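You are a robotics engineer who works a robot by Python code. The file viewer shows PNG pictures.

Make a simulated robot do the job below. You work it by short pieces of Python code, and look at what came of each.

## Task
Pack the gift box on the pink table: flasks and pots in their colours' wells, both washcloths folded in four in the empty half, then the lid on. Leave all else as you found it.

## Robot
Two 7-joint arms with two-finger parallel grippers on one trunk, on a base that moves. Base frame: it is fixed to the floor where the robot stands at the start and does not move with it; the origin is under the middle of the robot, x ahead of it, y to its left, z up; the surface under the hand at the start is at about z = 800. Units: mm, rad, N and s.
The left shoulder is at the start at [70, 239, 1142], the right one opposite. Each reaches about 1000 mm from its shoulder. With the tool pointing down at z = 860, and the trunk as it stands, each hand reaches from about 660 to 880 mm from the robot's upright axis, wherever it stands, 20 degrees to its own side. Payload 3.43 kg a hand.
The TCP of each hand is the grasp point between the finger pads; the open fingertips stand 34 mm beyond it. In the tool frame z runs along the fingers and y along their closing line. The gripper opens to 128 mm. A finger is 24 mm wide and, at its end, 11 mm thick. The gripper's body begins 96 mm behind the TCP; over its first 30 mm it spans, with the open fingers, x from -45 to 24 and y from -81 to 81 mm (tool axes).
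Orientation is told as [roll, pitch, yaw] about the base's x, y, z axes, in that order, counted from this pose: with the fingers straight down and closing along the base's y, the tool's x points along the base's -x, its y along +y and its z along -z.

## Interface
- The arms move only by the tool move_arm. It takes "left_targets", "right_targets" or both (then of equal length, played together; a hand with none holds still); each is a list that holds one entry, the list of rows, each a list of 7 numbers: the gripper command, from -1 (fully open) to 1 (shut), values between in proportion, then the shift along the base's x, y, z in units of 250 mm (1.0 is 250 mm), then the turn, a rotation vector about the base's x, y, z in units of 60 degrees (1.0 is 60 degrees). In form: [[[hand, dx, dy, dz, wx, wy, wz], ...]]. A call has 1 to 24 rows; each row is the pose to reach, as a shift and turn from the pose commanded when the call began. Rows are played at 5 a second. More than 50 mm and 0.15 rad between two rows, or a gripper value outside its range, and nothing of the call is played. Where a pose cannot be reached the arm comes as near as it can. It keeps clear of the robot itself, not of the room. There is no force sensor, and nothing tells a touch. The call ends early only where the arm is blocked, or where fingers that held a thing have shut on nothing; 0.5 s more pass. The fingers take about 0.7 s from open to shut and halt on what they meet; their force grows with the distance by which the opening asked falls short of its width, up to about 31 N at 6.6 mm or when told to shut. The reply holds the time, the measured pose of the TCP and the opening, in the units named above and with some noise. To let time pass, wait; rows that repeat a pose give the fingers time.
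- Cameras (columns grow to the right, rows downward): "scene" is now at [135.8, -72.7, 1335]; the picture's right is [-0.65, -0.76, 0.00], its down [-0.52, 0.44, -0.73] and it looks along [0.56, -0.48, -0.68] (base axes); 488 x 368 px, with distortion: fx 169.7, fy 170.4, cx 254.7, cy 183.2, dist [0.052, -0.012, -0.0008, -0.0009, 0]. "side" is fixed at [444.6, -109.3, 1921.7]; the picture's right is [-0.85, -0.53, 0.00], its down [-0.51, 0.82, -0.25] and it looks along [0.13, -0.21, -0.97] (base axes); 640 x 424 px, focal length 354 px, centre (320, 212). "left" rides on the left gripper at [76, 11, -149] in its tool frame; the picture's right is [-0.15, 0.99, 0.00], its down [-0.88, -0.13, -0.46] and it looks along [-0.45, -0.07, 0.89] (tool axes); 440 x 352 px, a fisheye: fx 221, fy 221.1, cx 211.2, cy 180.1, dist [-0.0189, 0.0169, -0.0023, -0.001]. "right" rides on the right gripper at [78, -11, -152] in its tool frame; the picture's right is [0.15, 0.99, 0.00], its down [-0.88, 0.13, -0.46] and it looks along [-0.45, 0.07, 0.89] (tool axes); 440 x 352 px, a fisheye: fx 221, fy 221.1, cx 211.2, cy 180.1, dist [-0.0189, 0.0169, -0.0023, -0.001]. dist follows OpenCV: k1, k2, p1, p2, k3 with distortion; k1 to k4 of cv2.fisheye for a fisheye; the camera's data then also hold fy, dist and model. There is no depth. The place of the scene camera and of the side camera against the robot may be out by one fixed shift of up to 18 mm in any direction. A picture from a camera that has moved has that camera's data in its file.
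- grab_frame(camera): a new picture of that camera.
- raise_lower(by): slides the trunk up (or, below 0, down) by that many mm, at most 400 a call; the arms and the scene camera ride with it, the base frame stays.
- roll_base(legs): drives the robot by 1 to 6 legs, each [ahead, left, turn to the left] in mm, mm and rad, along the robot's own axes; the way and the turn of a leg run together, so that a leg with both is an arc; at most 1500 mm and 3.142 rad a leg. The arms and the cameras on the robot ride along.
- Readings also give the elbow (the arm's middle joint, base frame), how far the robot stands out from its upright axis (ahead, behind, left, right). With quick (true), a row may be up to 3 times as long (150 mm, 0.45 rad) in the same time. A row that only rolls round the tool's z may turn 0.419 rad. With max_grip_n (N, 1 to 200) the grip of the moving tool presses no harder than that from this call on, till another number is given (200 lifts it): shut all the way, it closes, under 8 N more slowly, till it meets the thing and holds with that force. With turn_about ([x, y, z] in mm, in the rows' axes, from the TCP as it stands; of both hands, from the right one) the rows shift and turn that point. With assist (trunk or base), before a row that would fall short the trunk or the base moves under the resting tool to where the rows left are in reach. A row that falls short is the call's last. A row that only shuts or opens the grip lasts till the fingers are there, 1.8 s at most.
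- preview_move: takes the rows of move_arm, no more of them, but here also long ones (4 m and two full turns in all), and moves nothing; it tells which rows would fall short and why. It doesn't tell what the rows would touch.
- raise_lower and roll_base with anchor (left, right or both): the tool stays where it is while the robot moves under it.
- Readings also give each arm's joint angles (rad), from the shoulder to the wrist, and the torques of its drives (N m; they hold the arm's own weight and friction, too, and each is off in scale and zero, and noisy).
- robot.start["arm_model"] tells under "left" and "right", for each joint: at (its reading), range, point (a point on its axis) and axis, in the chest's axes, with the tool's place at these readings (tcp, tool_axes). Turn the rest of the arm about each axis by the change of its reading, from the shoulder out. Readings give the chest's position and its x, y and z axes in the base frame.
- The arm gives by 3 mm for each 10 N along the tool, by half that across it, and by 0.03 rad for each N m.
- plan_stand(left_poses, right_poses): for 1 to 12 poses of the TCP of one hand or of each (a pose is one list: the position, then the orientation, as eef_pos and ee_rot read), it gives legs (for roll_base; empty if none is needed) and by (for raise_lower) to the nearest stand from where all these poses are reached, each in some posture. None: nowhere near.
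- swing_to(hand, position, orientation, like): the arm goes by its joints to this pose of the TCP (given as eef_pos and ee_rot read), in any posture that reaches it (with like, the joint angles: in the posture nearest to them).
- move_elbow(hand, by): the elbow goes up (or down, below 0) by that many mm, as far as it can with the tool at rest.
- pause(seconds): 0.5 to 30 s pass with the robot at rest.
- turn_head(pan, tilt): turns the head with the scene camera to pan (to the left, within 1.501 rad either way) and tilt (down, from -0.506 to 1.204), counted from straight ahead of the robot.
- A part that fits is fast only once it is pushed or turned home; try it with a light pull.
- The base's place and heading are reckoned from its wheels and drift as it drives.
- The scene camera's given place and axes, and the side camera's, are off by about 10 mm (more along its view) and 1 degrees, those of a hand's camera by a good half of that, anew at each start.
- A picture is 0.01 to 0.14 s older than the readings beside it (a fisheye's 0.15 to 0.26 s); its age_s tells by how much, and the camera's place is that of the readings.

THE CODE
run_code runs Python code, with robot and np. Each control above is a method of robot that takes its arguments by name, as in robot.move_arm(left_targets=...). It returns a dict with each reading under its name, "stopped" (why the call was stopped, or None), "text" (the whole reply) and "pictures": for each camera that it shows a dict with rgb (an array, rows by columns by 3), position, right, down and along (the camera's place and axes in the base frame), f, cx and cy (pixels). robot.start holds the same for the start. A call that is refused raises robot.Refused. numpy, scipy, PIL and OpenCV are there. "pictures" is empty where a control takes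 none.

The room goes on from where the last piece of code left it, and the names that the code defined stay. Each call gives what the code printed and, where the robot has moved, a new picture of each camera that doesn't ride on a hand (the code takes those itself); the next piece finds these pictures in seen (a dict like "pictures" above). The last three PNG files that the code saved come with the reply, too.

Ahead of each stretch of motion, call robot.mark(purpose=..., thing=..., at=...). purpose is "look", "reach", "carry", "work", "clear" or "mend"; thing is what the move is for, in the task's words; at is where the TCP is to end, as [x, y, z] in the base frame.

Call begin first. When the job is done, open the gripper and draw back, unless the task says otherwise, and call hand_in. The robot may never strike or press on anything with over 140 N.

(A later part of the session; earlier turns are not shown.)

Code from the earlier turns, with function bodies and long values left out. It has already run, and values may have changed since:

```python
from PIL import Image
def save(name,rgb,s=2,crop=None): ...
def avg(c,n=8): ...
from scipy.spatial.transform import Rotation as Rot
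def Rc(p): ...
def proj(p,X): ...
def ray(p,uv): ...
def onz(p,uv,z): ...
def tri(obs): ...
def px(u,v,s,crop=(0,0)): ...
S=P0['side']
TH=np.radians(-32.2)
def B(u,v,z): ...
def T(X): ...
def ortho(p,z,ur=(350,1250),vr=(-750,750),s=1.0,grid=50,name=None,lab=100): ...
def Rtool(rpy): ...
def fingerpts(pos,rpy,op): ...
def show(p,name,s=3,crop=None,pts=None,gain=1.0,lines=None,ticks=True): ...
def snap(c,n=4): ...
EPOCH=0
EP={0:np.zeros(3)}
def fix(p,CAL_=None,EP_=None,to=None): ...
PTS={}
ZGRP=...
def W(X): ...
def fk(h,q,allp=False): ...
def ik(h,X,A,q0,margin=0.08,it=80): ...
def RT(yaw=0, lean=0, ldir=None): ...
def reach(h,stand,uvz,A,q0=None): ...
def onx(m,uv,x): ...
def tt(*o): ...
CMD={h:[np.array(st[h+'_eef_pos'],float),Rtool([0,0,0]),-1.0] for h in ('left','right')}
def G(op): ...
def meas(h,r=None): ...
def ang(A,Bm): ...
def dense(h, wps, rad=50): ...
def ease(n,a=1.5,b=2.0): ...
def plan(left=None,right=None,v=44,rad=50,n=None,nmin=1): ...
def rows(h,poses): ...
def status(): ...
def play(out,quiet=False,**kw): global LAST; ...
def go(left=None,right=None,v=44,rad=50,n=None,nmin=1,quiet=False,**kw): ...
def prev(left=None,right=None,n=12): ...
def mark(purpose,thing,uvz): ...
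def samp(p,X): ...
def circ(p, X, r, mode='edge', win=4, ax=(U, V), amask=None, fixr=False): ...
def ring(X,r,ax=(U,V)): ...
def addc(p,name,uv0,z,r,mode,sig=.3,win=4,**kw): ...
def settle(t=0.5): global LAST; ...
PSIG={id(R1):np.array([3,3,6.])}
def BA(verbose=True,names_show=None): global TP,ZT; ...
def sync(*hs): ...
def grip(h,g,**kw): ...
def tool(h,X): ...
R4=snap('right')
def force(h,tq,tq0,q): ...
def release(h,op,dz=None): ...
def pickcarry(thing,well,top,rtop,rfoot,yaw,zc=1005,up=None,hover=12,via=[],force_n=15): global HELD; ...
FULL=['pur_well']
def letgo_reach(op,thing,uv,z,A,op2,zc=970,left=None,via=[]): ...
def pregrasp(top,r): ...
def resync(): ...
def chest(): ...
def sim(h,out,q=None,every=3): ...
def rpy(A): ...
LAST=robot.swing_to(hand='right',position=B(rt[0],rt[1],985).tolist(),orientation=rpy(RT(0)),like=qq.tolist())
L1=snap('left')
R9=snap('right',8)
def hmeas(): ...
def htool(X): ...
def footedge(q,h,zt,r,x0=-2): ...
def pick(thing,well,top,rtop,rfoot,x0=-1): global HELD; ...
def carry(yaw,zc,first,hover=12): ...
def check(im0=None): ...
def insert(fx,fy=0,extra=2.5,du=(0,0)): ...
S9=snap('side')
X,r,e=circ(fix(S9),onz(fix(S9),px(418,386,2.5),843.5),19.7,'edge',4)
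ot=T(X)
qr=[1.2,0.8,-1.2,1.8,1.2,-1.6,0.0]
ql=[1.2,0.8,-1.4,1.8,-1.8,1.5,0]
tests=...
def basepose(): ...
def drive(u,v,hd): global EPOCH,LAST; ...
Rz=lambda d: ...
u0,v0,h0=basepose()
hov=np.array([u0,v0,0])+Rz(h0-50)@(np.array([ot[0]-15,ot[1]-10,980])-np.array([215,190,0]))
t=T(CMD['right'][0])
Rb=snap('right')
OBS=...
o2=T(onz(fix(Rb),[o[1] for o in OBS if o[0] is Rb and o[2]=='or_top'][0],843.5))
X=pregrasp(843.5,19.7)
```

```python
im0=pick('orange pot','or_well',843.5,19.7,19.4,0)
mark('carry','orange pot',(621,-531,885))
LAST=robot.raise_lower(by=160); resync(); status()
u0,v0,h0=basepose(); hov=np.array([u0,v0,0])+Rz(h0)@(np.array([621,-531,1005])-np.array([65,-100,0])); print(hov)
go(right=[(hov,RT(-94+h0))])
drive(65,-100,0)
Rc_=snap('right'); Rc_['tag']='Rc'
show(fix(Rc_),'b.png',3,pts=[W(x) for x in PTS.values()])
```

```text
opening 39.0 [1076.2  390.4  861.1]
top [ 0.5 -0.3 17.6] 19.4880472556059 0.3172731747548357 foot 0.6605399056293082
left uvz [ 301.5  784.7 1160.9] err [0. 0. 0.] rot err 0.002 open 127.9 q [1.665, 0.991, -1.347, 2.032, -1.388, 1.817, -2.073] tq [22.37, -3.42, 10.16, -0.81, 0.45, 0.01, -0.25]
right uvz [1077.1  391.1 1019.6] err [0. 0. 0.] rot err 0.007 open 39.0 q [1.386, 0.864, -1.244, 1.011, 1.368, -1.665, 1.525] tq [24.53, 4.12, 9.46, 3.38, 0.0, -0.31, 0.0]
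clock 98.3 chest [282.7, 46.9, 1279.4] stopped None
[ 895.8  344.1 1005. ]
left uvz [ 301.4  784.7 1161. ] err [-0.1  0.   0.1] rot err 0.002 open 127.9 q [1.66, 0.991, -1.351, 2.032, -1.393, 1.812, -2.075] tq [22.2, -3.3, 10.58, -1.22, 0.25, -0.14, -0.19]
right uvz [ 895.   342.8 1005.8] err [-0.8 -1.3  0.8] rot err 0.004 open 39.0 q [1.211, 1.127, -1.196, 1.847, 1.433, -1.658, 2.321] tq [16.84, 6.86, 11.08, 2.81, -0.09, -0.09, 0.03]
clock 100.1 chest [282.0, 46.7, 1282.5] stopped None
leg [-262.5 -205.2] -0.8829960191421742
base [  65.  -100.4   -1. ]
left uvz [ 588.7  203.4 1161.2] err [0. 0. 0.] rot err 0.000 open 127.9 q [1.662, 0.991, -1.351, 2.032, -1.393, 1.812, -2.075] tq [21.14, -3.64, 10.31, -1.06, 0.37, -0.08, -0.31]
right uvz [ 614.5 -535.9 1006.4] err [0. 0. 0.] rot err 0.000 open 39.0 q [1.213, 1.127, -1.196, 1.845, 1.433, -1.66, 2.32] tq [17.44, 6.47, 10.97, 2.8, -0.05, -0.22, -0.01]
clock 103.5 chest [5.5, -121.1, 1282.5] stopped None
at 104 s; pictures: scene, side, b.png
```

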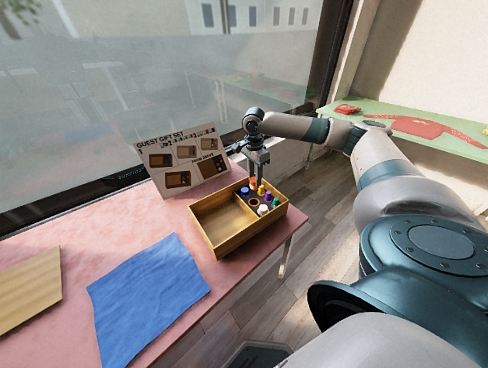

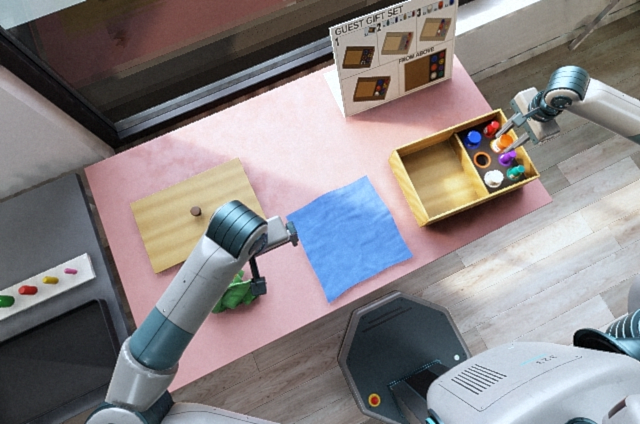

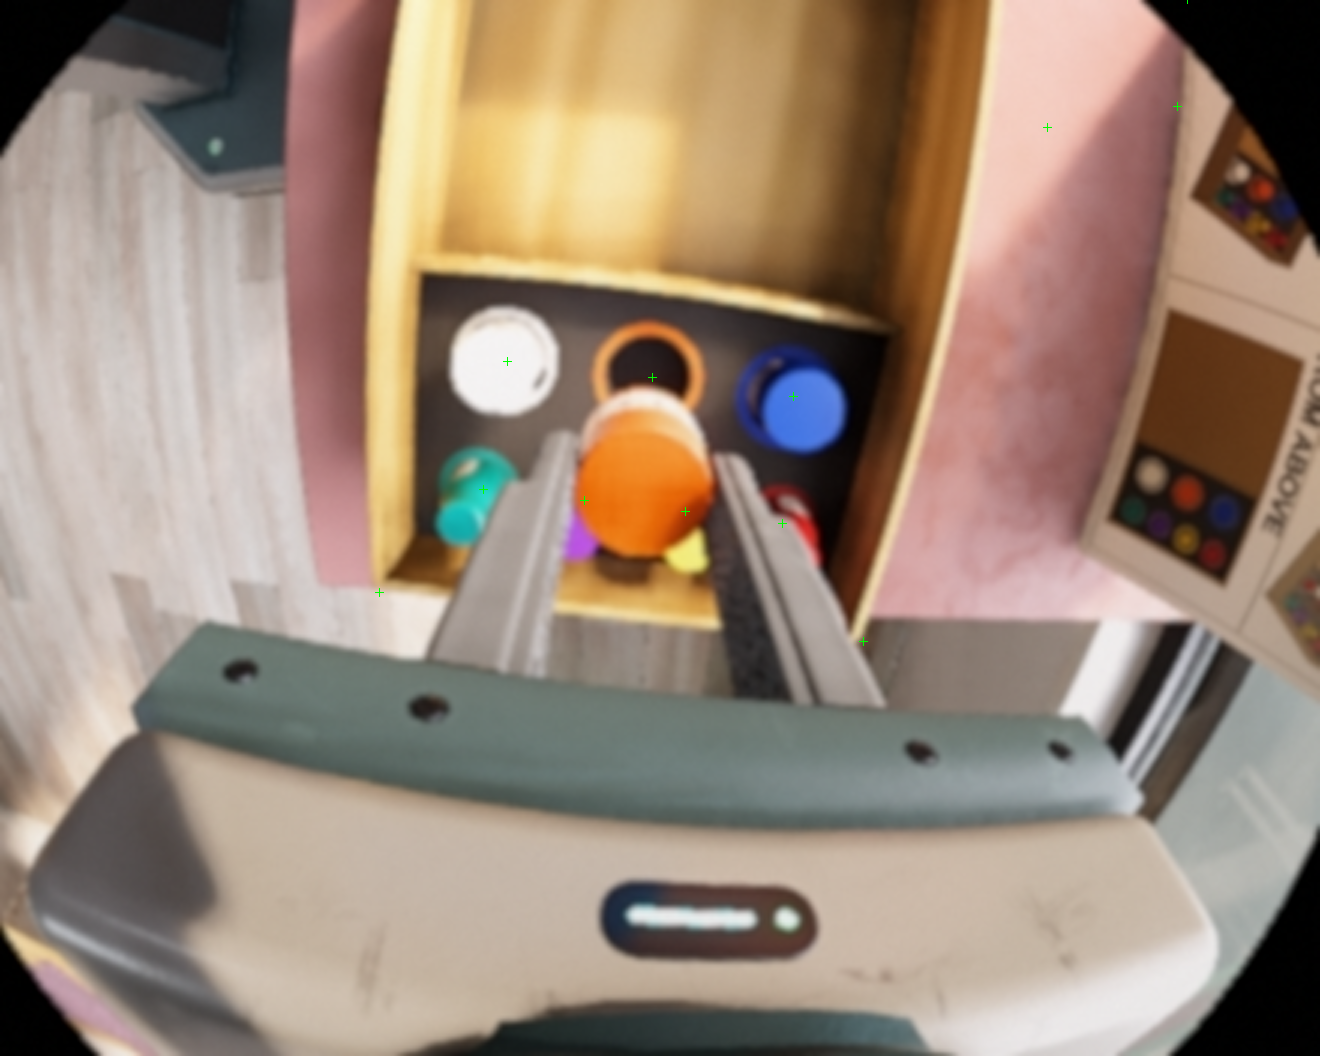

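```python
mark('look','washcloths',T(CMD['right'][0]))
LAST=robot.turn_head(pan=0.1,tilt=0.95); resync(); status()
Rd=snap('right'); Rd['tag']='Rd'; L2=snap('left'); L2['tag']='L2'; C2=snap('scene'); S2=snap('side')
show(fix(Rd),'a.png',3,pts=[W(x) for x in PTS.values()])
show(fix(L2),'b.png',3,pts=[W(x) for x in PTS.values()])
show(fix(C2),'c.png',3,pts=[W(x) for x in PTS.values()])
```

```text
left uvz [ 588.1  203.3 1161.4] err [0. 0. 0.] rot err 0.000 open 127.9 q [1.662, 0.991, -1.351, 2.032, -1.393, 1.812, -2.075] tq [21.2, -3.87, 10.57, -1.51, 0.22, -0.09, -0.34]
right uvz [ 614.1 -536.1 1006.4] err [0. 0. 0.] rot err 0.000 open 39.0 q [1.211, 1.127, -1.196, 1.845, 1.433, -1.66, 2.32] tq [17.45, 6.05, 11.25, 2.66, 0.01, -0.2, -0.02]
clock 105.0 chest [5.1, -121.0, 1282.5] stopped None
at 105 s; pictures: scene, side, a.png, b.png, c.png
```

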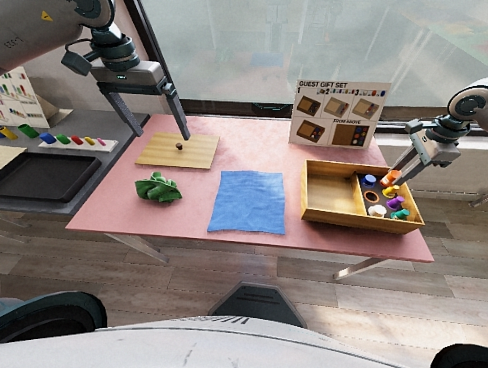

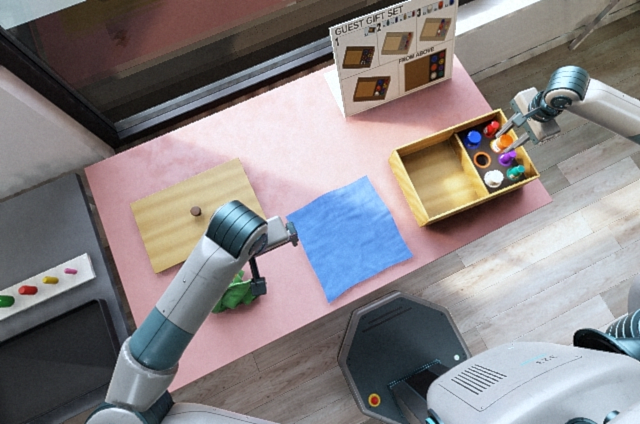

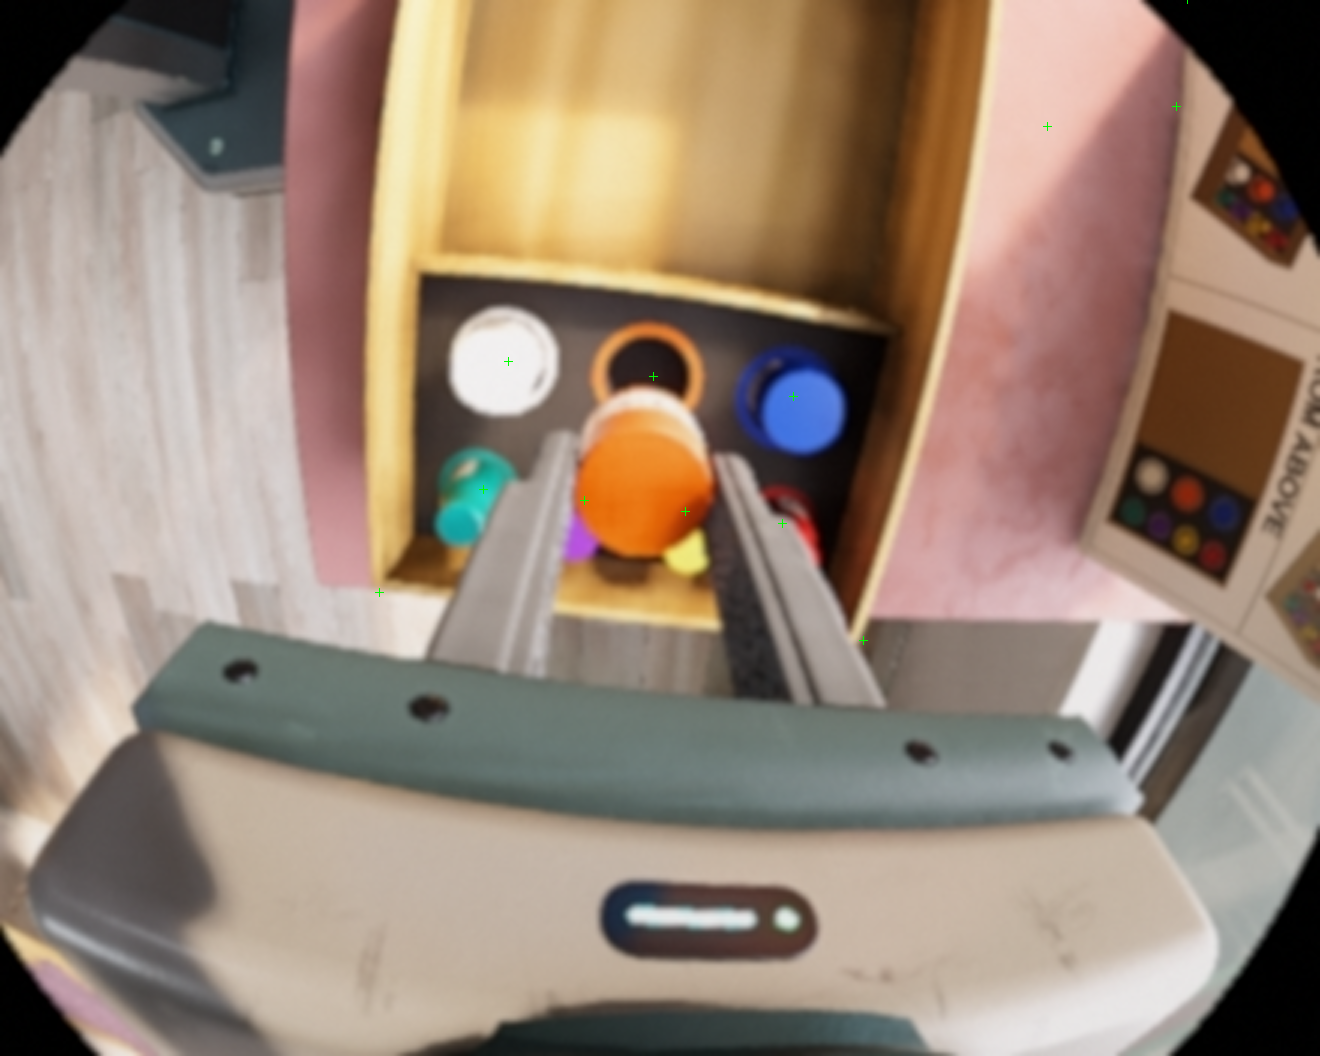

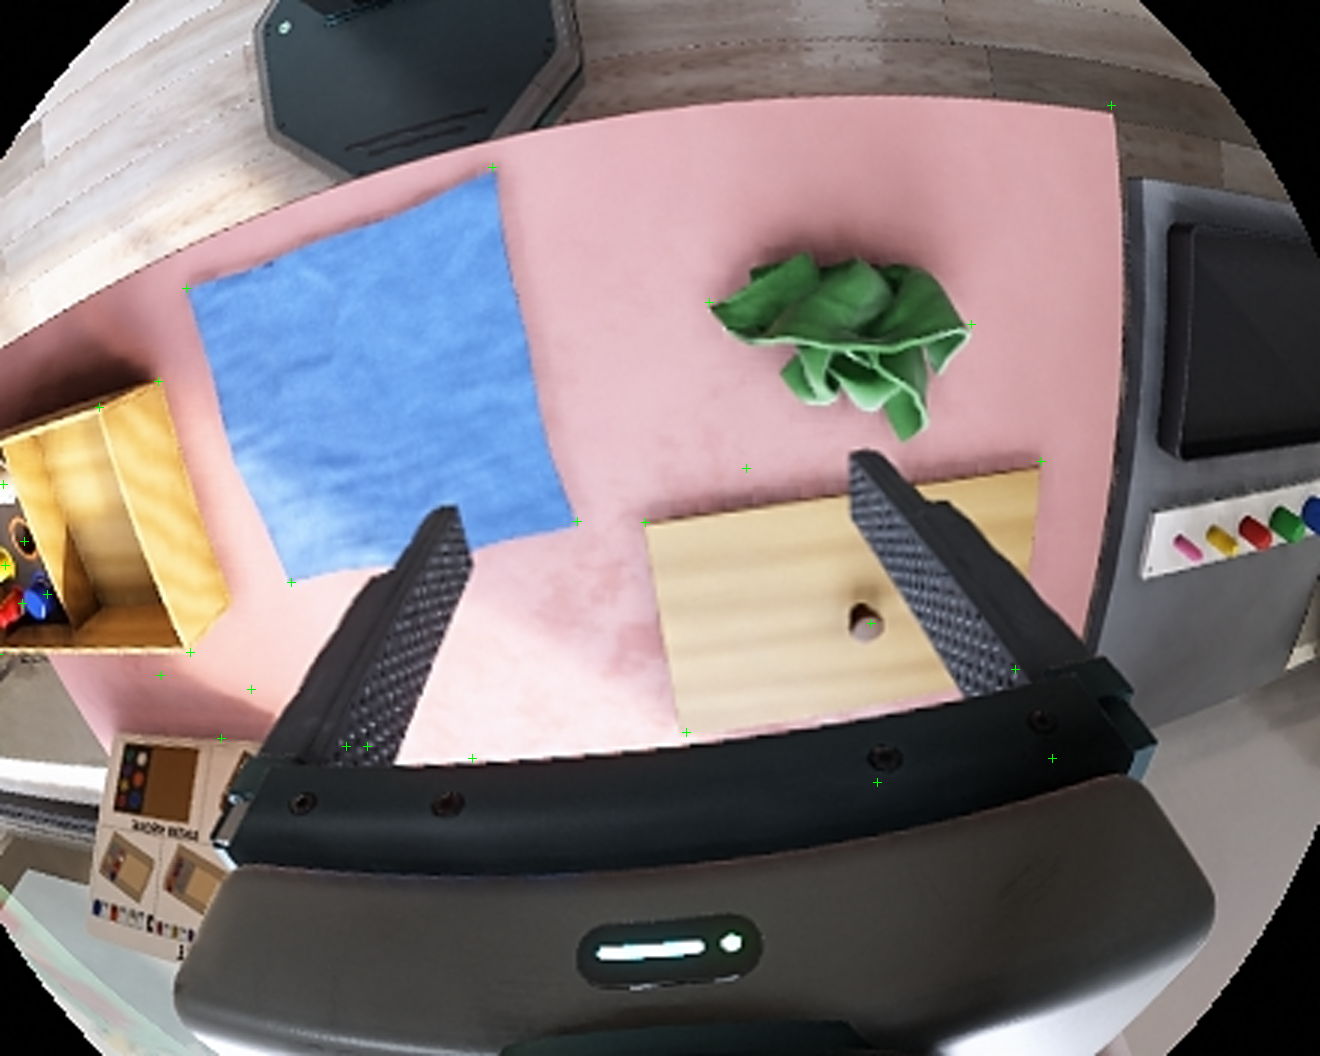

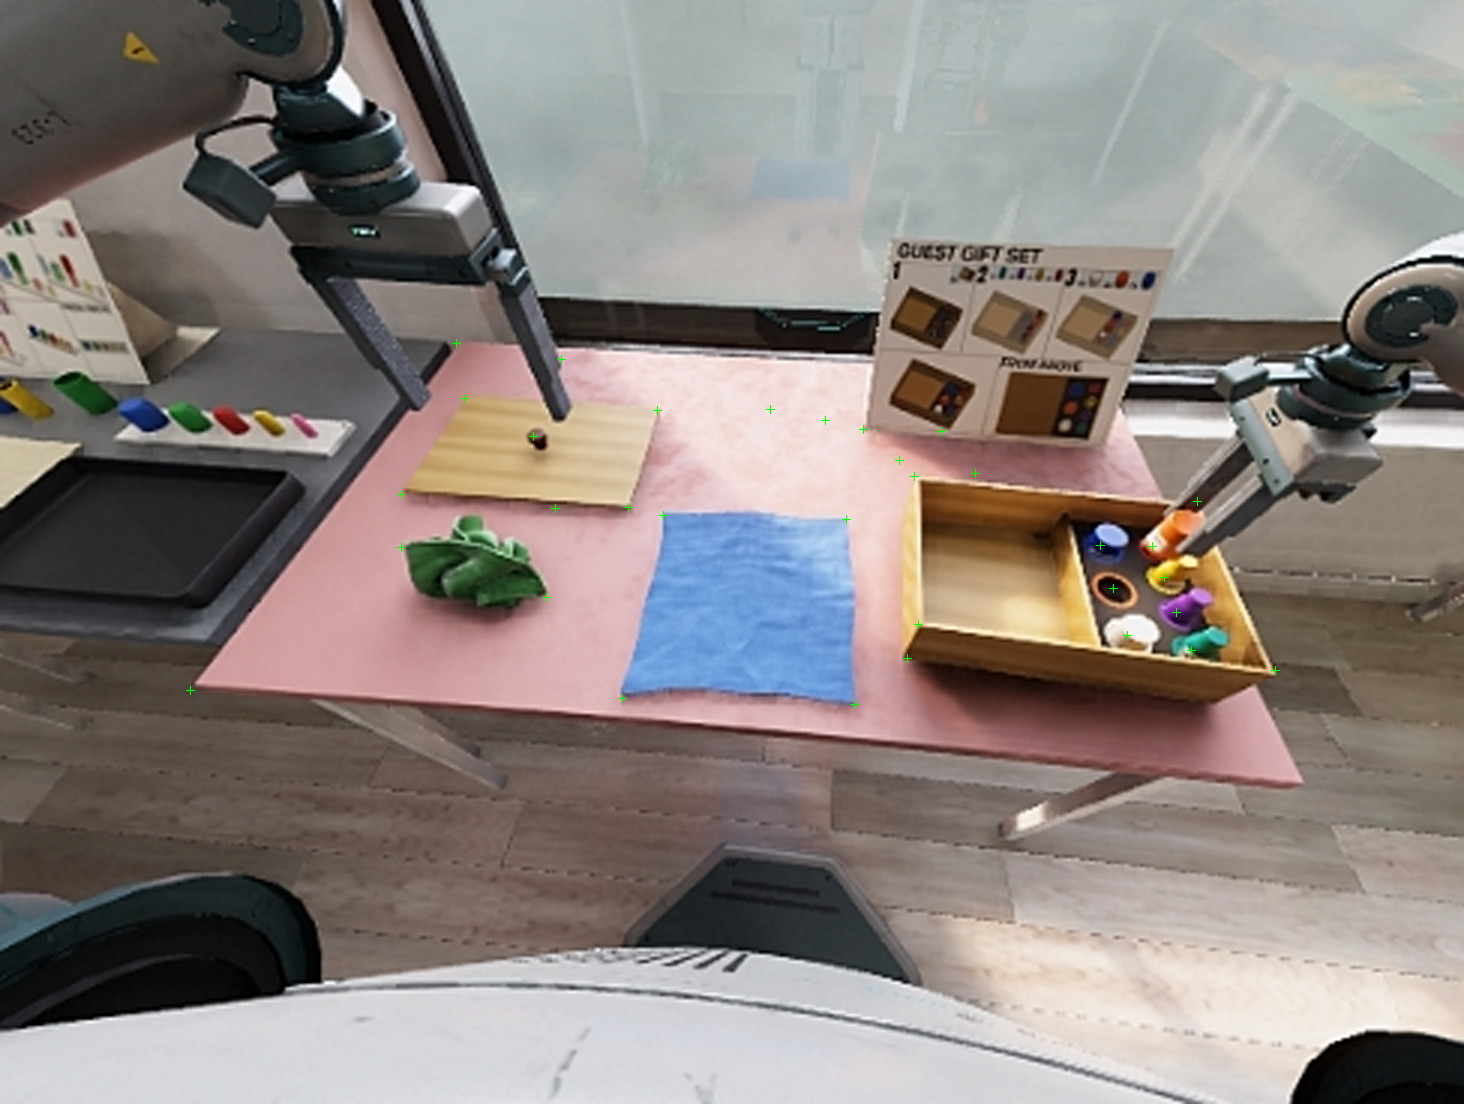

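```python
addc(Rd,'or_well',W(PTS['or_well']),0,24.4,'ring',win=5,amask=lambda t:np.cos(np.radians(t-86))>-0.3,sig=.25)
OBS+=[(Rd,px(374,593,3),'box_nr_top',.6),(Rd,px(858,642,3),'box_fr_top',.6),(Rd,px(320,585,3),'tab_nr',.5),(R4,px(279,523,3),'tab_nr',.5),(C2,px(1302,781,3),'tab_nr',.5),
 (L2,px(495,172,3),'blue_nl',.5),(L2,px(187,289,3),'blue_nr',.5),(L2,px(577,522,3),'blue_fl',.5),(L2,px(291,581,3),'blue_fr',.6),(L2,px(645,525,3),'lid_nr',.5),(L2,px(1040,465,3),'lid_nl',.5),(L2,px(684,733,3),'lid_fr',.8),
 (L2,px(866,628,3),'knob_top',.4),(L2,px(1114,113,3),'tab_nl',.5),(L2,px(709,306,3),'g1',.5),(L2,px(189,653,3),'box_fl_top',.6),(L2,px(160,381,3),'box_nl_bot',.6),
 (C2,px(622,697,3),'blue_nl',.5),(C2,px(855,704,3),'blue_nr',.5),(C2,px(664,513,3),'blue_fl',.5),(C2,px(848,519,3),'blue_fr',.5),(C2,px(629,505,3),'lid_nr',.5),(C2,px(404,490,3),'lid_nl',.5),(C2,px(194,685,3),'tab_nl',.6),(C2,px(1113,590,3),'or_well',.4),(C2,px(1276,673,3),'box_nr_top',.5),(C2,px(917,479,3),'box_fl_top',.5),(C2,px(538,434,3),'knob_top',.5)]
PSIG[id(Rd)]=.7; PSIG[id(L2)]=.7
BA(names_show=['or_well','blue_nl','blue_nr','blue_fl','blue_fr','box_nl_top','box_fl_top','box_nr_top','box_fr_top','tab_nl','tab_nr','knob_top','lid_nr','lid_nl','lid_fr','lid_fl','g1'])
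H=HELD; w=T(W(PTS['or_well'])-RT(-94)@np.array([H['top'][0],0,0])); sync('right'); zf=H['zf']
mark('carry','orange pot',(w[0],w[1],819.3+zf))
go(right=[((w[0],w[1],960),RT(-94)),((w[0],w[1],839.6+zf+18),),((w[0],w[1],839.6+zf+12),)],v=28)
pic=check(im0)
```

```text
right or_well [ 619.1 -534.5  840. ] r 24.5 e 0.07
  res side  box_nl_top [ 1.5 -0.5]
  res left L1 tab_nl [0.3 1. ]
  res left L1 lid_nr [-1.1 -0.8]
  res right Rb knob_top [-0.3  1.4]
cost 60.1329557435385 ZT 795.1483844498094 1.831500494444384 TP [  10.5   34.    23.1 -104.3   28.4   51.7   24.4    6.5 -127.7] EP {0: array([0., 0., 0.]), 1: array([ 4.7,  4.7, -7.1]), 2: array([1.6, 1.6, 2. ])} [(None, array([-0.2, -0.2,  0.3])), (None, array([-0.6, -0.2,  0.2])), ('R1', array([ 0.6, -0.4, -1.1])), ('R3', array([-0.1,  0.3, -0.2])), ('R4', array([ 0.6, -0. , -0.1])), ('R8', array([ 0.6,  0.6, -0.4])), ('L1', array([ 0.2,  0.1, -0. ])), ('Rb', array([ 0. ,  0. , -0.2])), ('Rd', array([ 0.1,  0.1, -0.1])), ('L2', array([-0.3, -0.1,  0.3]))]
scene [ 6.4  5.8  4.1 -4.8  9.7 -1.6] [2.1 2.8 1.2 3.6 2.2 1.4]
side [-1.2 -3.5  6.1  2.8 -0.6  3.4] [3.4 4.4 1.8 3.7 2.6 1.2]
left [ -6.8  -2.9 -13.5  -8.9   1.3  -1.7] [0.2 0.7 1.2 2.5 1.4 1.3]
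right [ -2.7   7.5  -0.2 -16.   -5.   -2.6] [0.3 0.6 1.1 2.  1.4 1.1]
or_well [ 619.2 -534.3  840.3] [0.5 0.5 1.4]
blue_nl [429.  113.3 798.3] [0.9 0.8 1.9]
blue_nr [ 441.5 -187.2  803.8] [0.8 0.8 2.1]
blue_fl [733.6 120.8 801.8] [0.9 1.1 2.1]
blue_fr [ 746.3 -180.9  802.6] [0.7 0.8 1.6]
box_nl_top [ 513.4 -253.4  892.7] [0.8 0.8 1.5]
box_fl_top [ 761.2 -270.8  892.7] [0.7 0.7 1.5]
box_nr_top [ 488.1 -635.   892.7] [1.  0.8 1.5]
box_fr_top [ 736.  -650.2  892.7] [0.7 1.  1.5]
tab_nl [404.5 665.8 795.1] [1.3 1.5 1.8]
tab_nr [ 403.4 -694.3  795.2] [1.4 0.9 1.8]
knob_top [865.3 368.2 835.4] [1.8 1.2 2.6]
lid_nr [741.8 179.3 807.6] [1.1 1.  2.1]
lid_nl [740.2 557.7 807.6] [1.8 1.4 2.1]
lid_fr [987.7 181.3 807.6] [1.8 1.4 2.1]
lid_fl [989.7 559.2 807.6] [2.2 1.7 2.1]
g1 [566.2 258.5 804.9] [0.8 0.7 2. ]
left uvz [ 588.1  203.3 1161.4] err [0. 0. 0.] rot err 0.000 open 127.9 q [1.662, 0.991, -1.351, 2.032, -1.393, 1.812, -2.075] tq [21.51, -4.11, 10.43, -1.58, 0.31, -0.06, -0.27]
right uvz [ 619.1 -534.1  917.3] err [-0.   0.6 -0.1] rot err 0.005 open 39.0 q [1.072, 1.093, -1.234, 1.782, 1.321, -1.504, 2.283] tq [17.25, 8.46, 10.96, 3.35, 0.06, -0.13, -0.07]
clock 106.6 chest [5.1, -121.0, 1282.5] stopped None
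top [ 0.6  0.8 17.6] 20.26312375263398 0.5856254552903408 foot 0.9577032795623089 well in tool [ 0.1 -0.1 77. ]
own ring [-0.2 -0.5  0. ] 0.07913813464926377
at 107 s; pictures: scene, side, a.png, b.png
```

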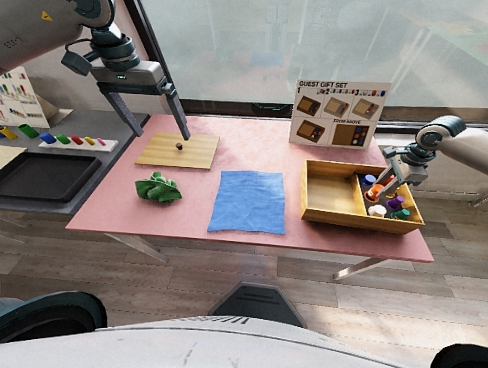

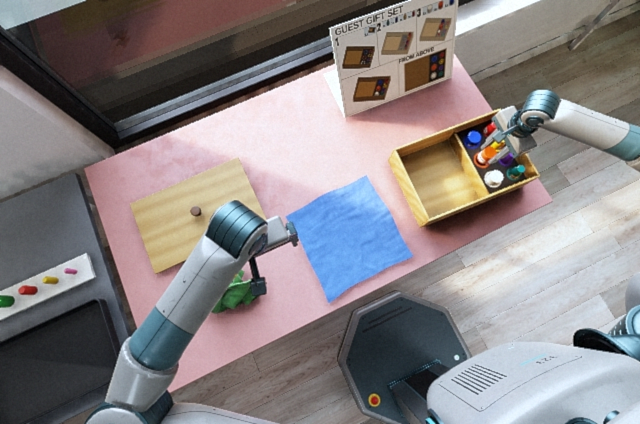

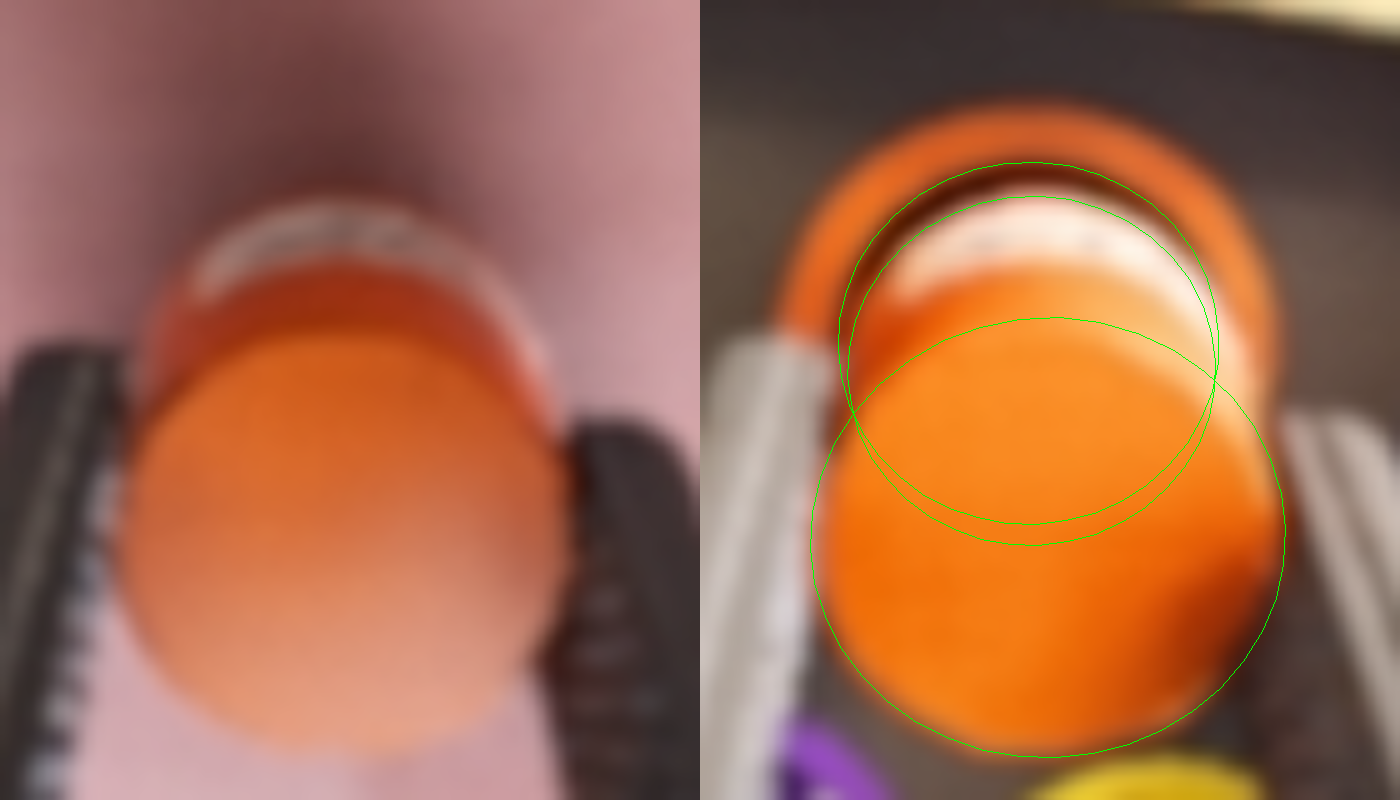

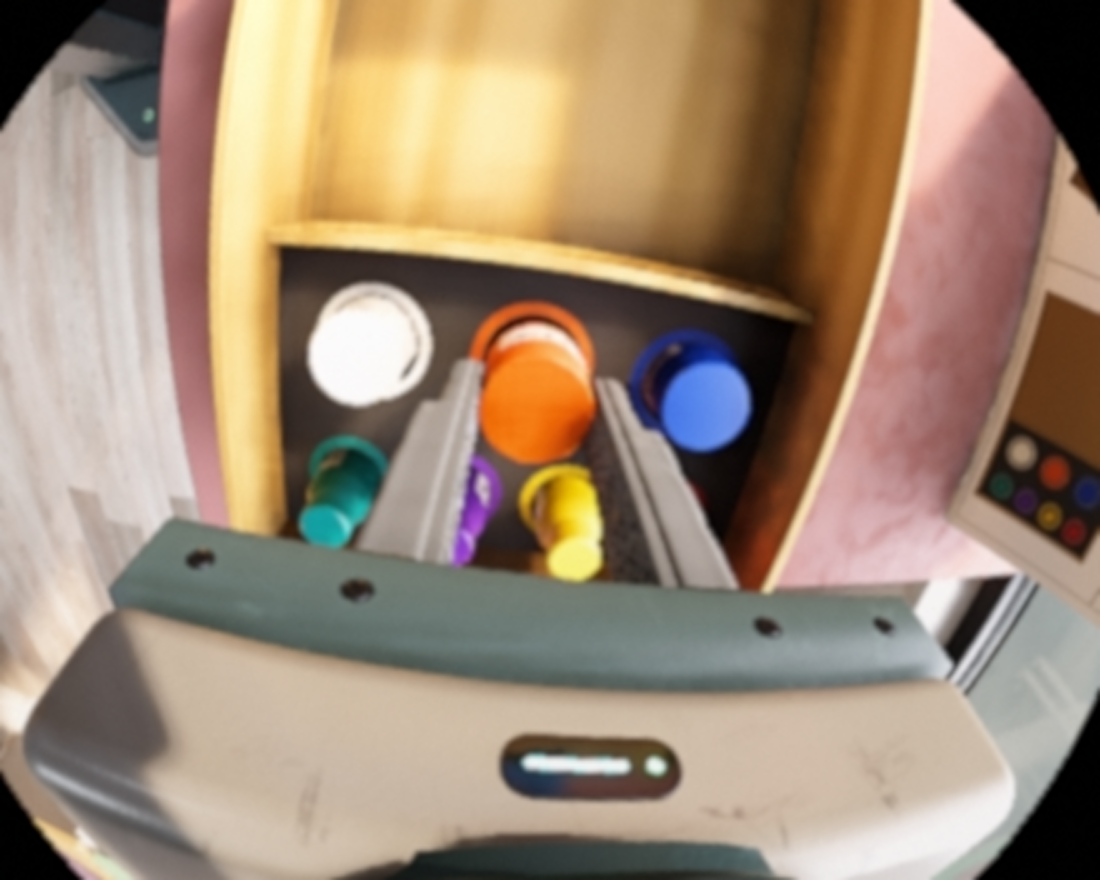

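```python
z=insert(0.7,0,du=(-.2,-.4))
show(L2,'a.png',10,(225,70,335,160),gain=1.4)
show(R9,'b.png',6,(210,0,420,185),gain=1.4)
ortho(fix(L2),801,(400,790),(-230,170),3,50,'c.png',50);
```

```text
shift [-0.4 -1.   0. ]
foot z 819.4 err [-0.4 -0.6  2.6] F [-0.3  0.   3.1]
at 108 s; pictures: scene, side, a.png, b.png, c.png
```

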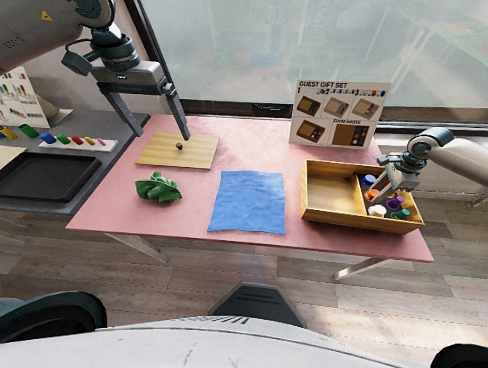

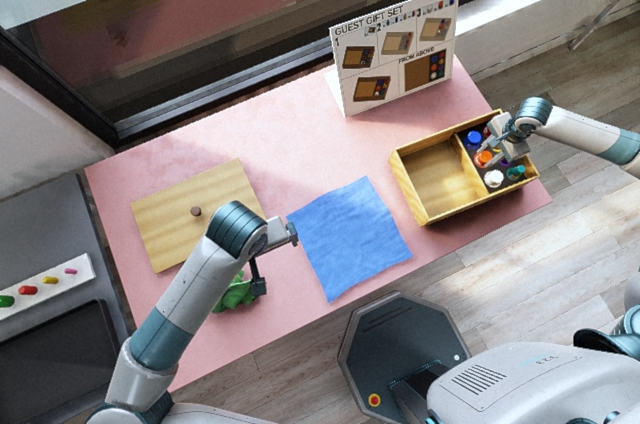

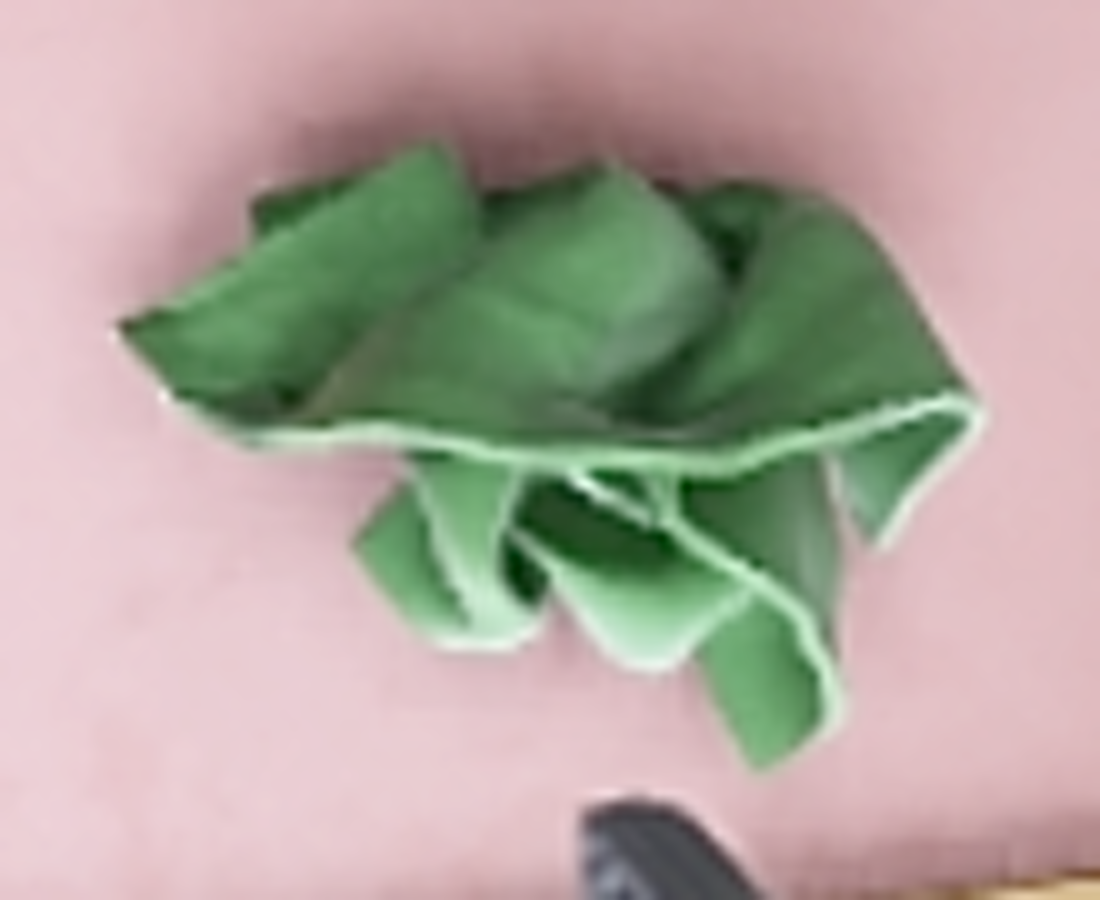

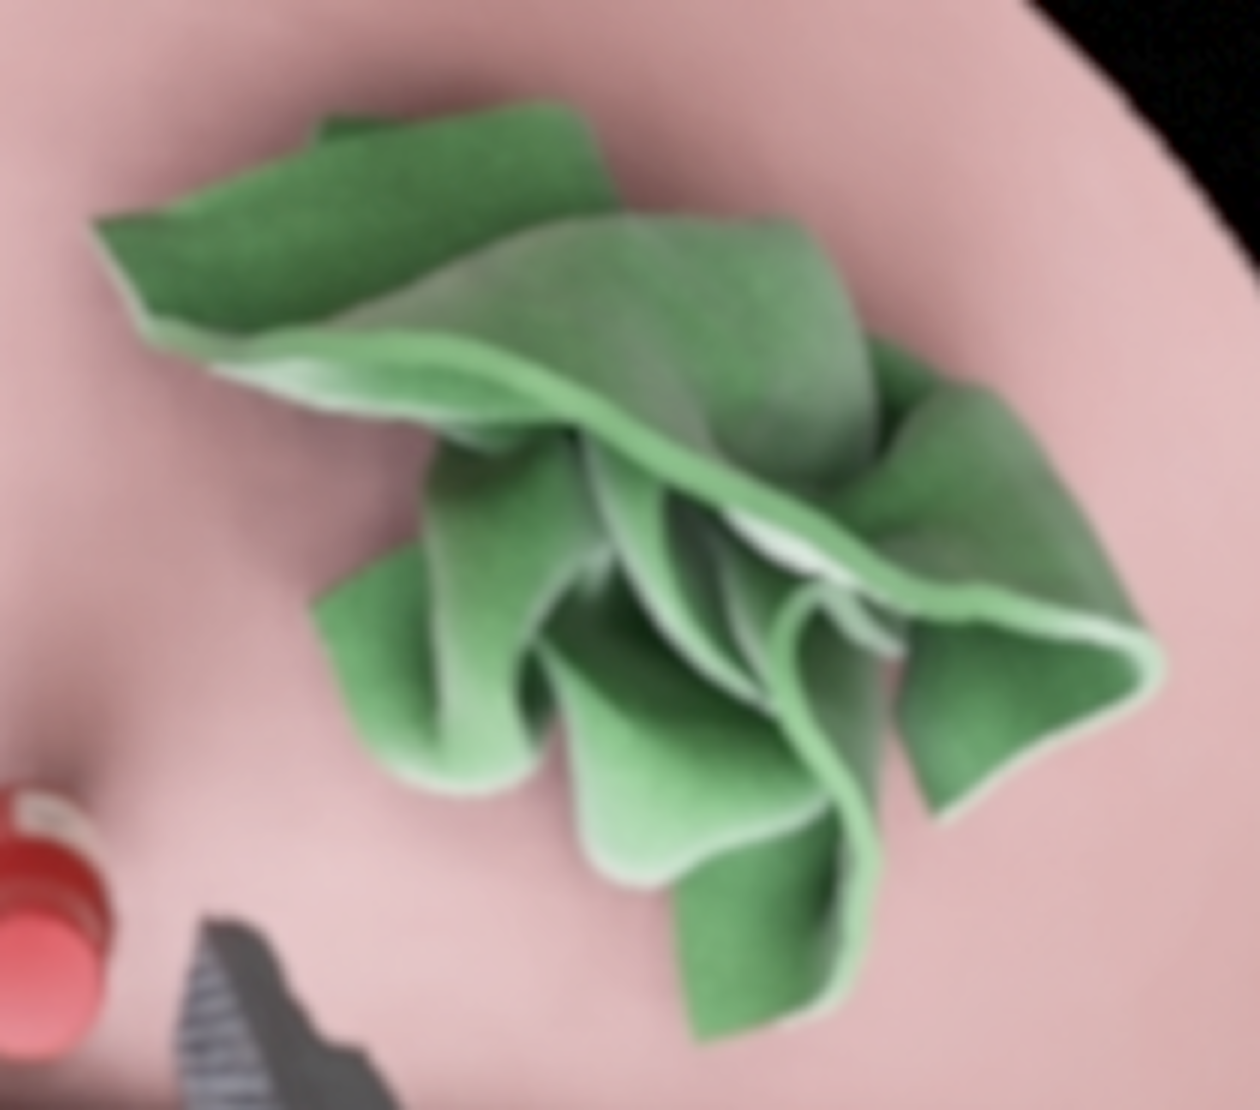

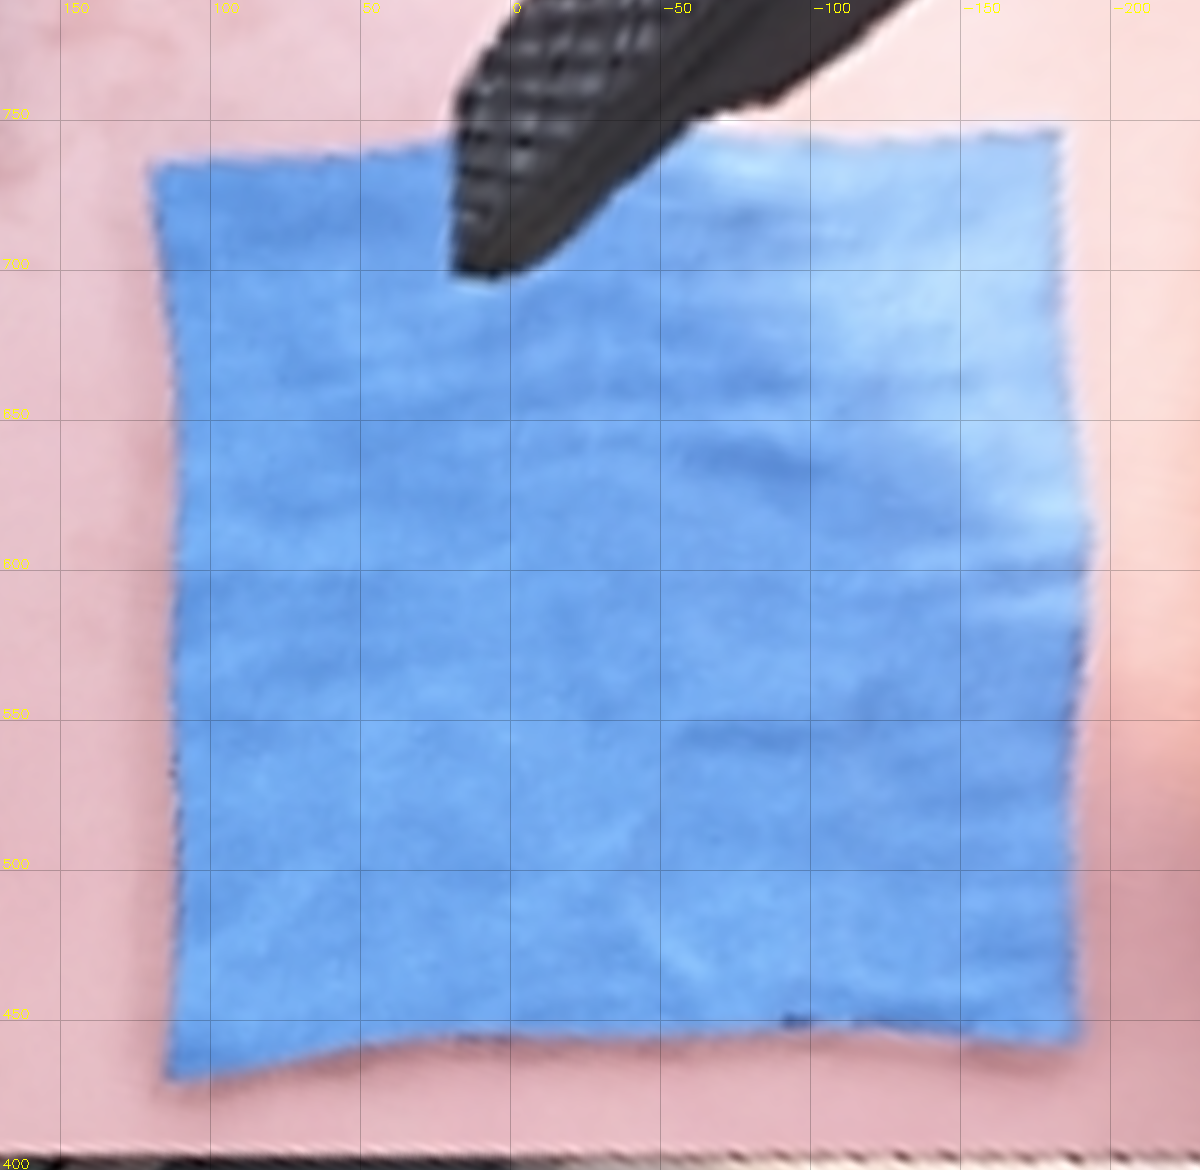

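```python
mark('clear','orange pot',(619,-534,965)); FULL.append('or_well')
grip('right',G(48),quiet=True,max_grip_n=200); sync(); t=T(CMD['right'][0])
pl=(446,96); pr=(459.5,-170)
out=plan(left=[((pl[0]+20,pl[1]+15,930),RT(80),G(44)),((pl[0],pl[1],880),RT(90)),((pl[0],pl[1],845),)],
         right=[((t[0],t[1],975),),((540,-350,975),RT(0)),((pr[0]+5,pr[1]-12,950),RT(88),G(44)),((pr[0],pr[1],880),RT(90)),((pr[0],pr[1],845),)],rad=40)
print(len(out['left'])); sim('left',out,every=6); sim('right',out,every=6)
for h in out: print(np.round([T(p[0]) for p in out[h]][-9:]))
```

```text
30
0 [ 586.9  201.8 1157.9] [1.66, 0.98, -1.36, 2.03, -1.4, 1.81, -2.05] 0.0 0.0 elbow [ 407.4  475.4 1310.7]
6 [ 555.8  178.4 1099.3] [1.58, 0.99, -1.41, 2.17, -1.48, 1.7, -1.58] 0.2 0.0 elbow [ 406.1  477.6 1287.9]
12 [ 524.7  155.1 1040.7] [1.48, 0.98, -1.47, 2.29, -1.6, 1.62, -1.1] 0.0 0.0 elbow [ 411.1  473.  1260.5]
18 [493.6 131.8 982.1] [1.36, 0.94, -1.53, 2.36, -1.75, 1.57, -0.62] 0.2 0.0 elbow [ 419.3  461.7 1224.7]
24 [461.3 107.4 917.8] [1.21, 0.87, -1.59, 2.4, -1.95, 1.55, -0.15] 0.0 0.0 elbow [ 425.   443.1 1174.3]
29 [446.  96. 845.] [1.06, 0.83, -1.66, 2.34, -2.14, 1.49, -0.01] 0.0 0.0 elbow [ 416.1  429.9 1125.9]
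0 [ 618.7 -535.2  897. ] [1.04, 1.08, -1.24, 1.74, 1.3, -1.47, 2.26] 0.2 0.0 elbow [ 328.7 -704.2 1175.5]
6 [ 590.7 -469.4  975. ] [1.16, 1.06, -1.23, 1.97, 1.38, -1.62, 1.91] 0.0 0.0 elbow [ 344.9 -701.3 1199.2]
12 [ 552.9 -380.4  975. ] [1.19, 0.95, -1.29, 2.15, 1.37, -1.66, 1.41] 0.0 0.0 elbow [ 384.  -672.5 1188.6]
18 [ 514.5 -293.2  966.5] [1.21, 0.78, -1.38, 2.26, 1.33, -1.68, 0.91] 0.0 0.0 elbow [ 435.8 -620.8 1173.6]
24 [ 475.7 -206.9  953.7] [1.24, 0.56, -1.49, 2.3, 1.29, -1.68, 0.39] 0.0 0.0 elbow [ 488.4 -543.6 1160.9]
29 [ 459.5 -170.   845. ] [1.09, 0.47, -1.66, 2.18, 1.04, -1.57, 0.14] 0.2 0.0 elbow [ 479.7 -507.2 1096.9]
[[478. 120. 953.]
 [473. 116. 943.]
 [467. 112. 932.]
 [461. 107. 918.]
 [455. 102. 902.]
 [449.  99. 884.]
 [447.  96. 865.]
 [446.  96. 850.]
 [446.  96. 845.]]
[[ 495. -250.  960.]
 [ 489. -236.  958.]
 [ 482. -221.  956.]
 [ 476. -207.  954.]
 [ 469. -193.  951.]
 [ 463. -179.  931.]
 [ 460. -172.  888.]
 [ 460. -170.  856.]
 [ 459. -170.  845.]]
at 109 s; pictures: scene, side
```

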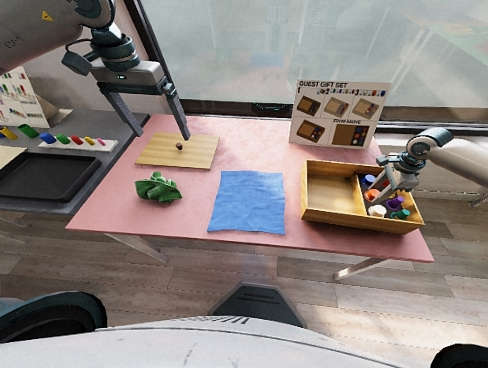

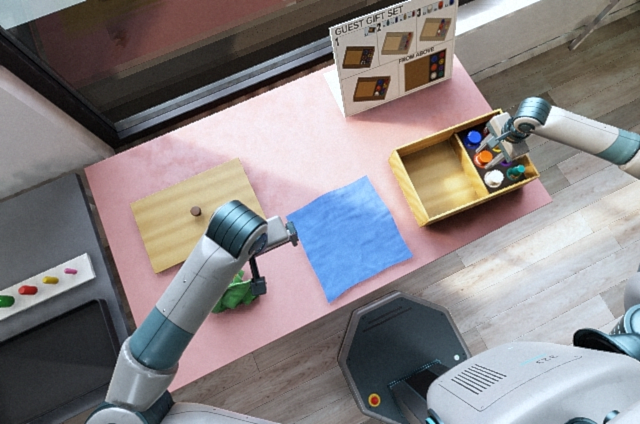

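```python
mark('reach','blue washcloth',(pr[0],pr[1],830))
for h,pp in (('left',pl),('right',pr)):
    p,A,g=out[h][-1]; out[h][-1]=(B(pp[0],pp[1],843),A,g); out[h]+=[(B(pp[0],pp[1],834),A,g),(B(pp[0],pp[1],830),A,g)]
play(out)
def both(name='a.png',s=4,crop=(125,80,305,250),gain=1.3):
    global PL,PR
    PL=snap('left',3); PR=snap('right',3)
    Image.fromarray(np.hstack([show(PL,None,s,crop,gain=gain),show(PR,None,s,crop,gain=gain)])).save(name)
both()
```

```text
left uvz [445.2  97.1 836.3] err [-0.8  1.1  6.3] rot err 0.013 open 44.9 q [1.03, 0.831, -1.649, 2.332, -2.182, 1.492, -0.012] tq [12.28, 1.92, 4.41, 1.83, 0.36, -0.58, -0.29]
right uvz [ 459.2 -169.4  836.3] err [-0.3  0.6  6.3] rot err 0.012 open 44.9 q [1.091, 0.459, -1.686, 2.169, 1.018, -1.555, 0.154] tq [13.52, 1.59, 3.77, 3.01, 0.18, -0.03, -0.02]
clock 116.1 chest [3.0, -118.4, 1282.9] stopped None
at 116 s; pictures: scene, side, a.png
```

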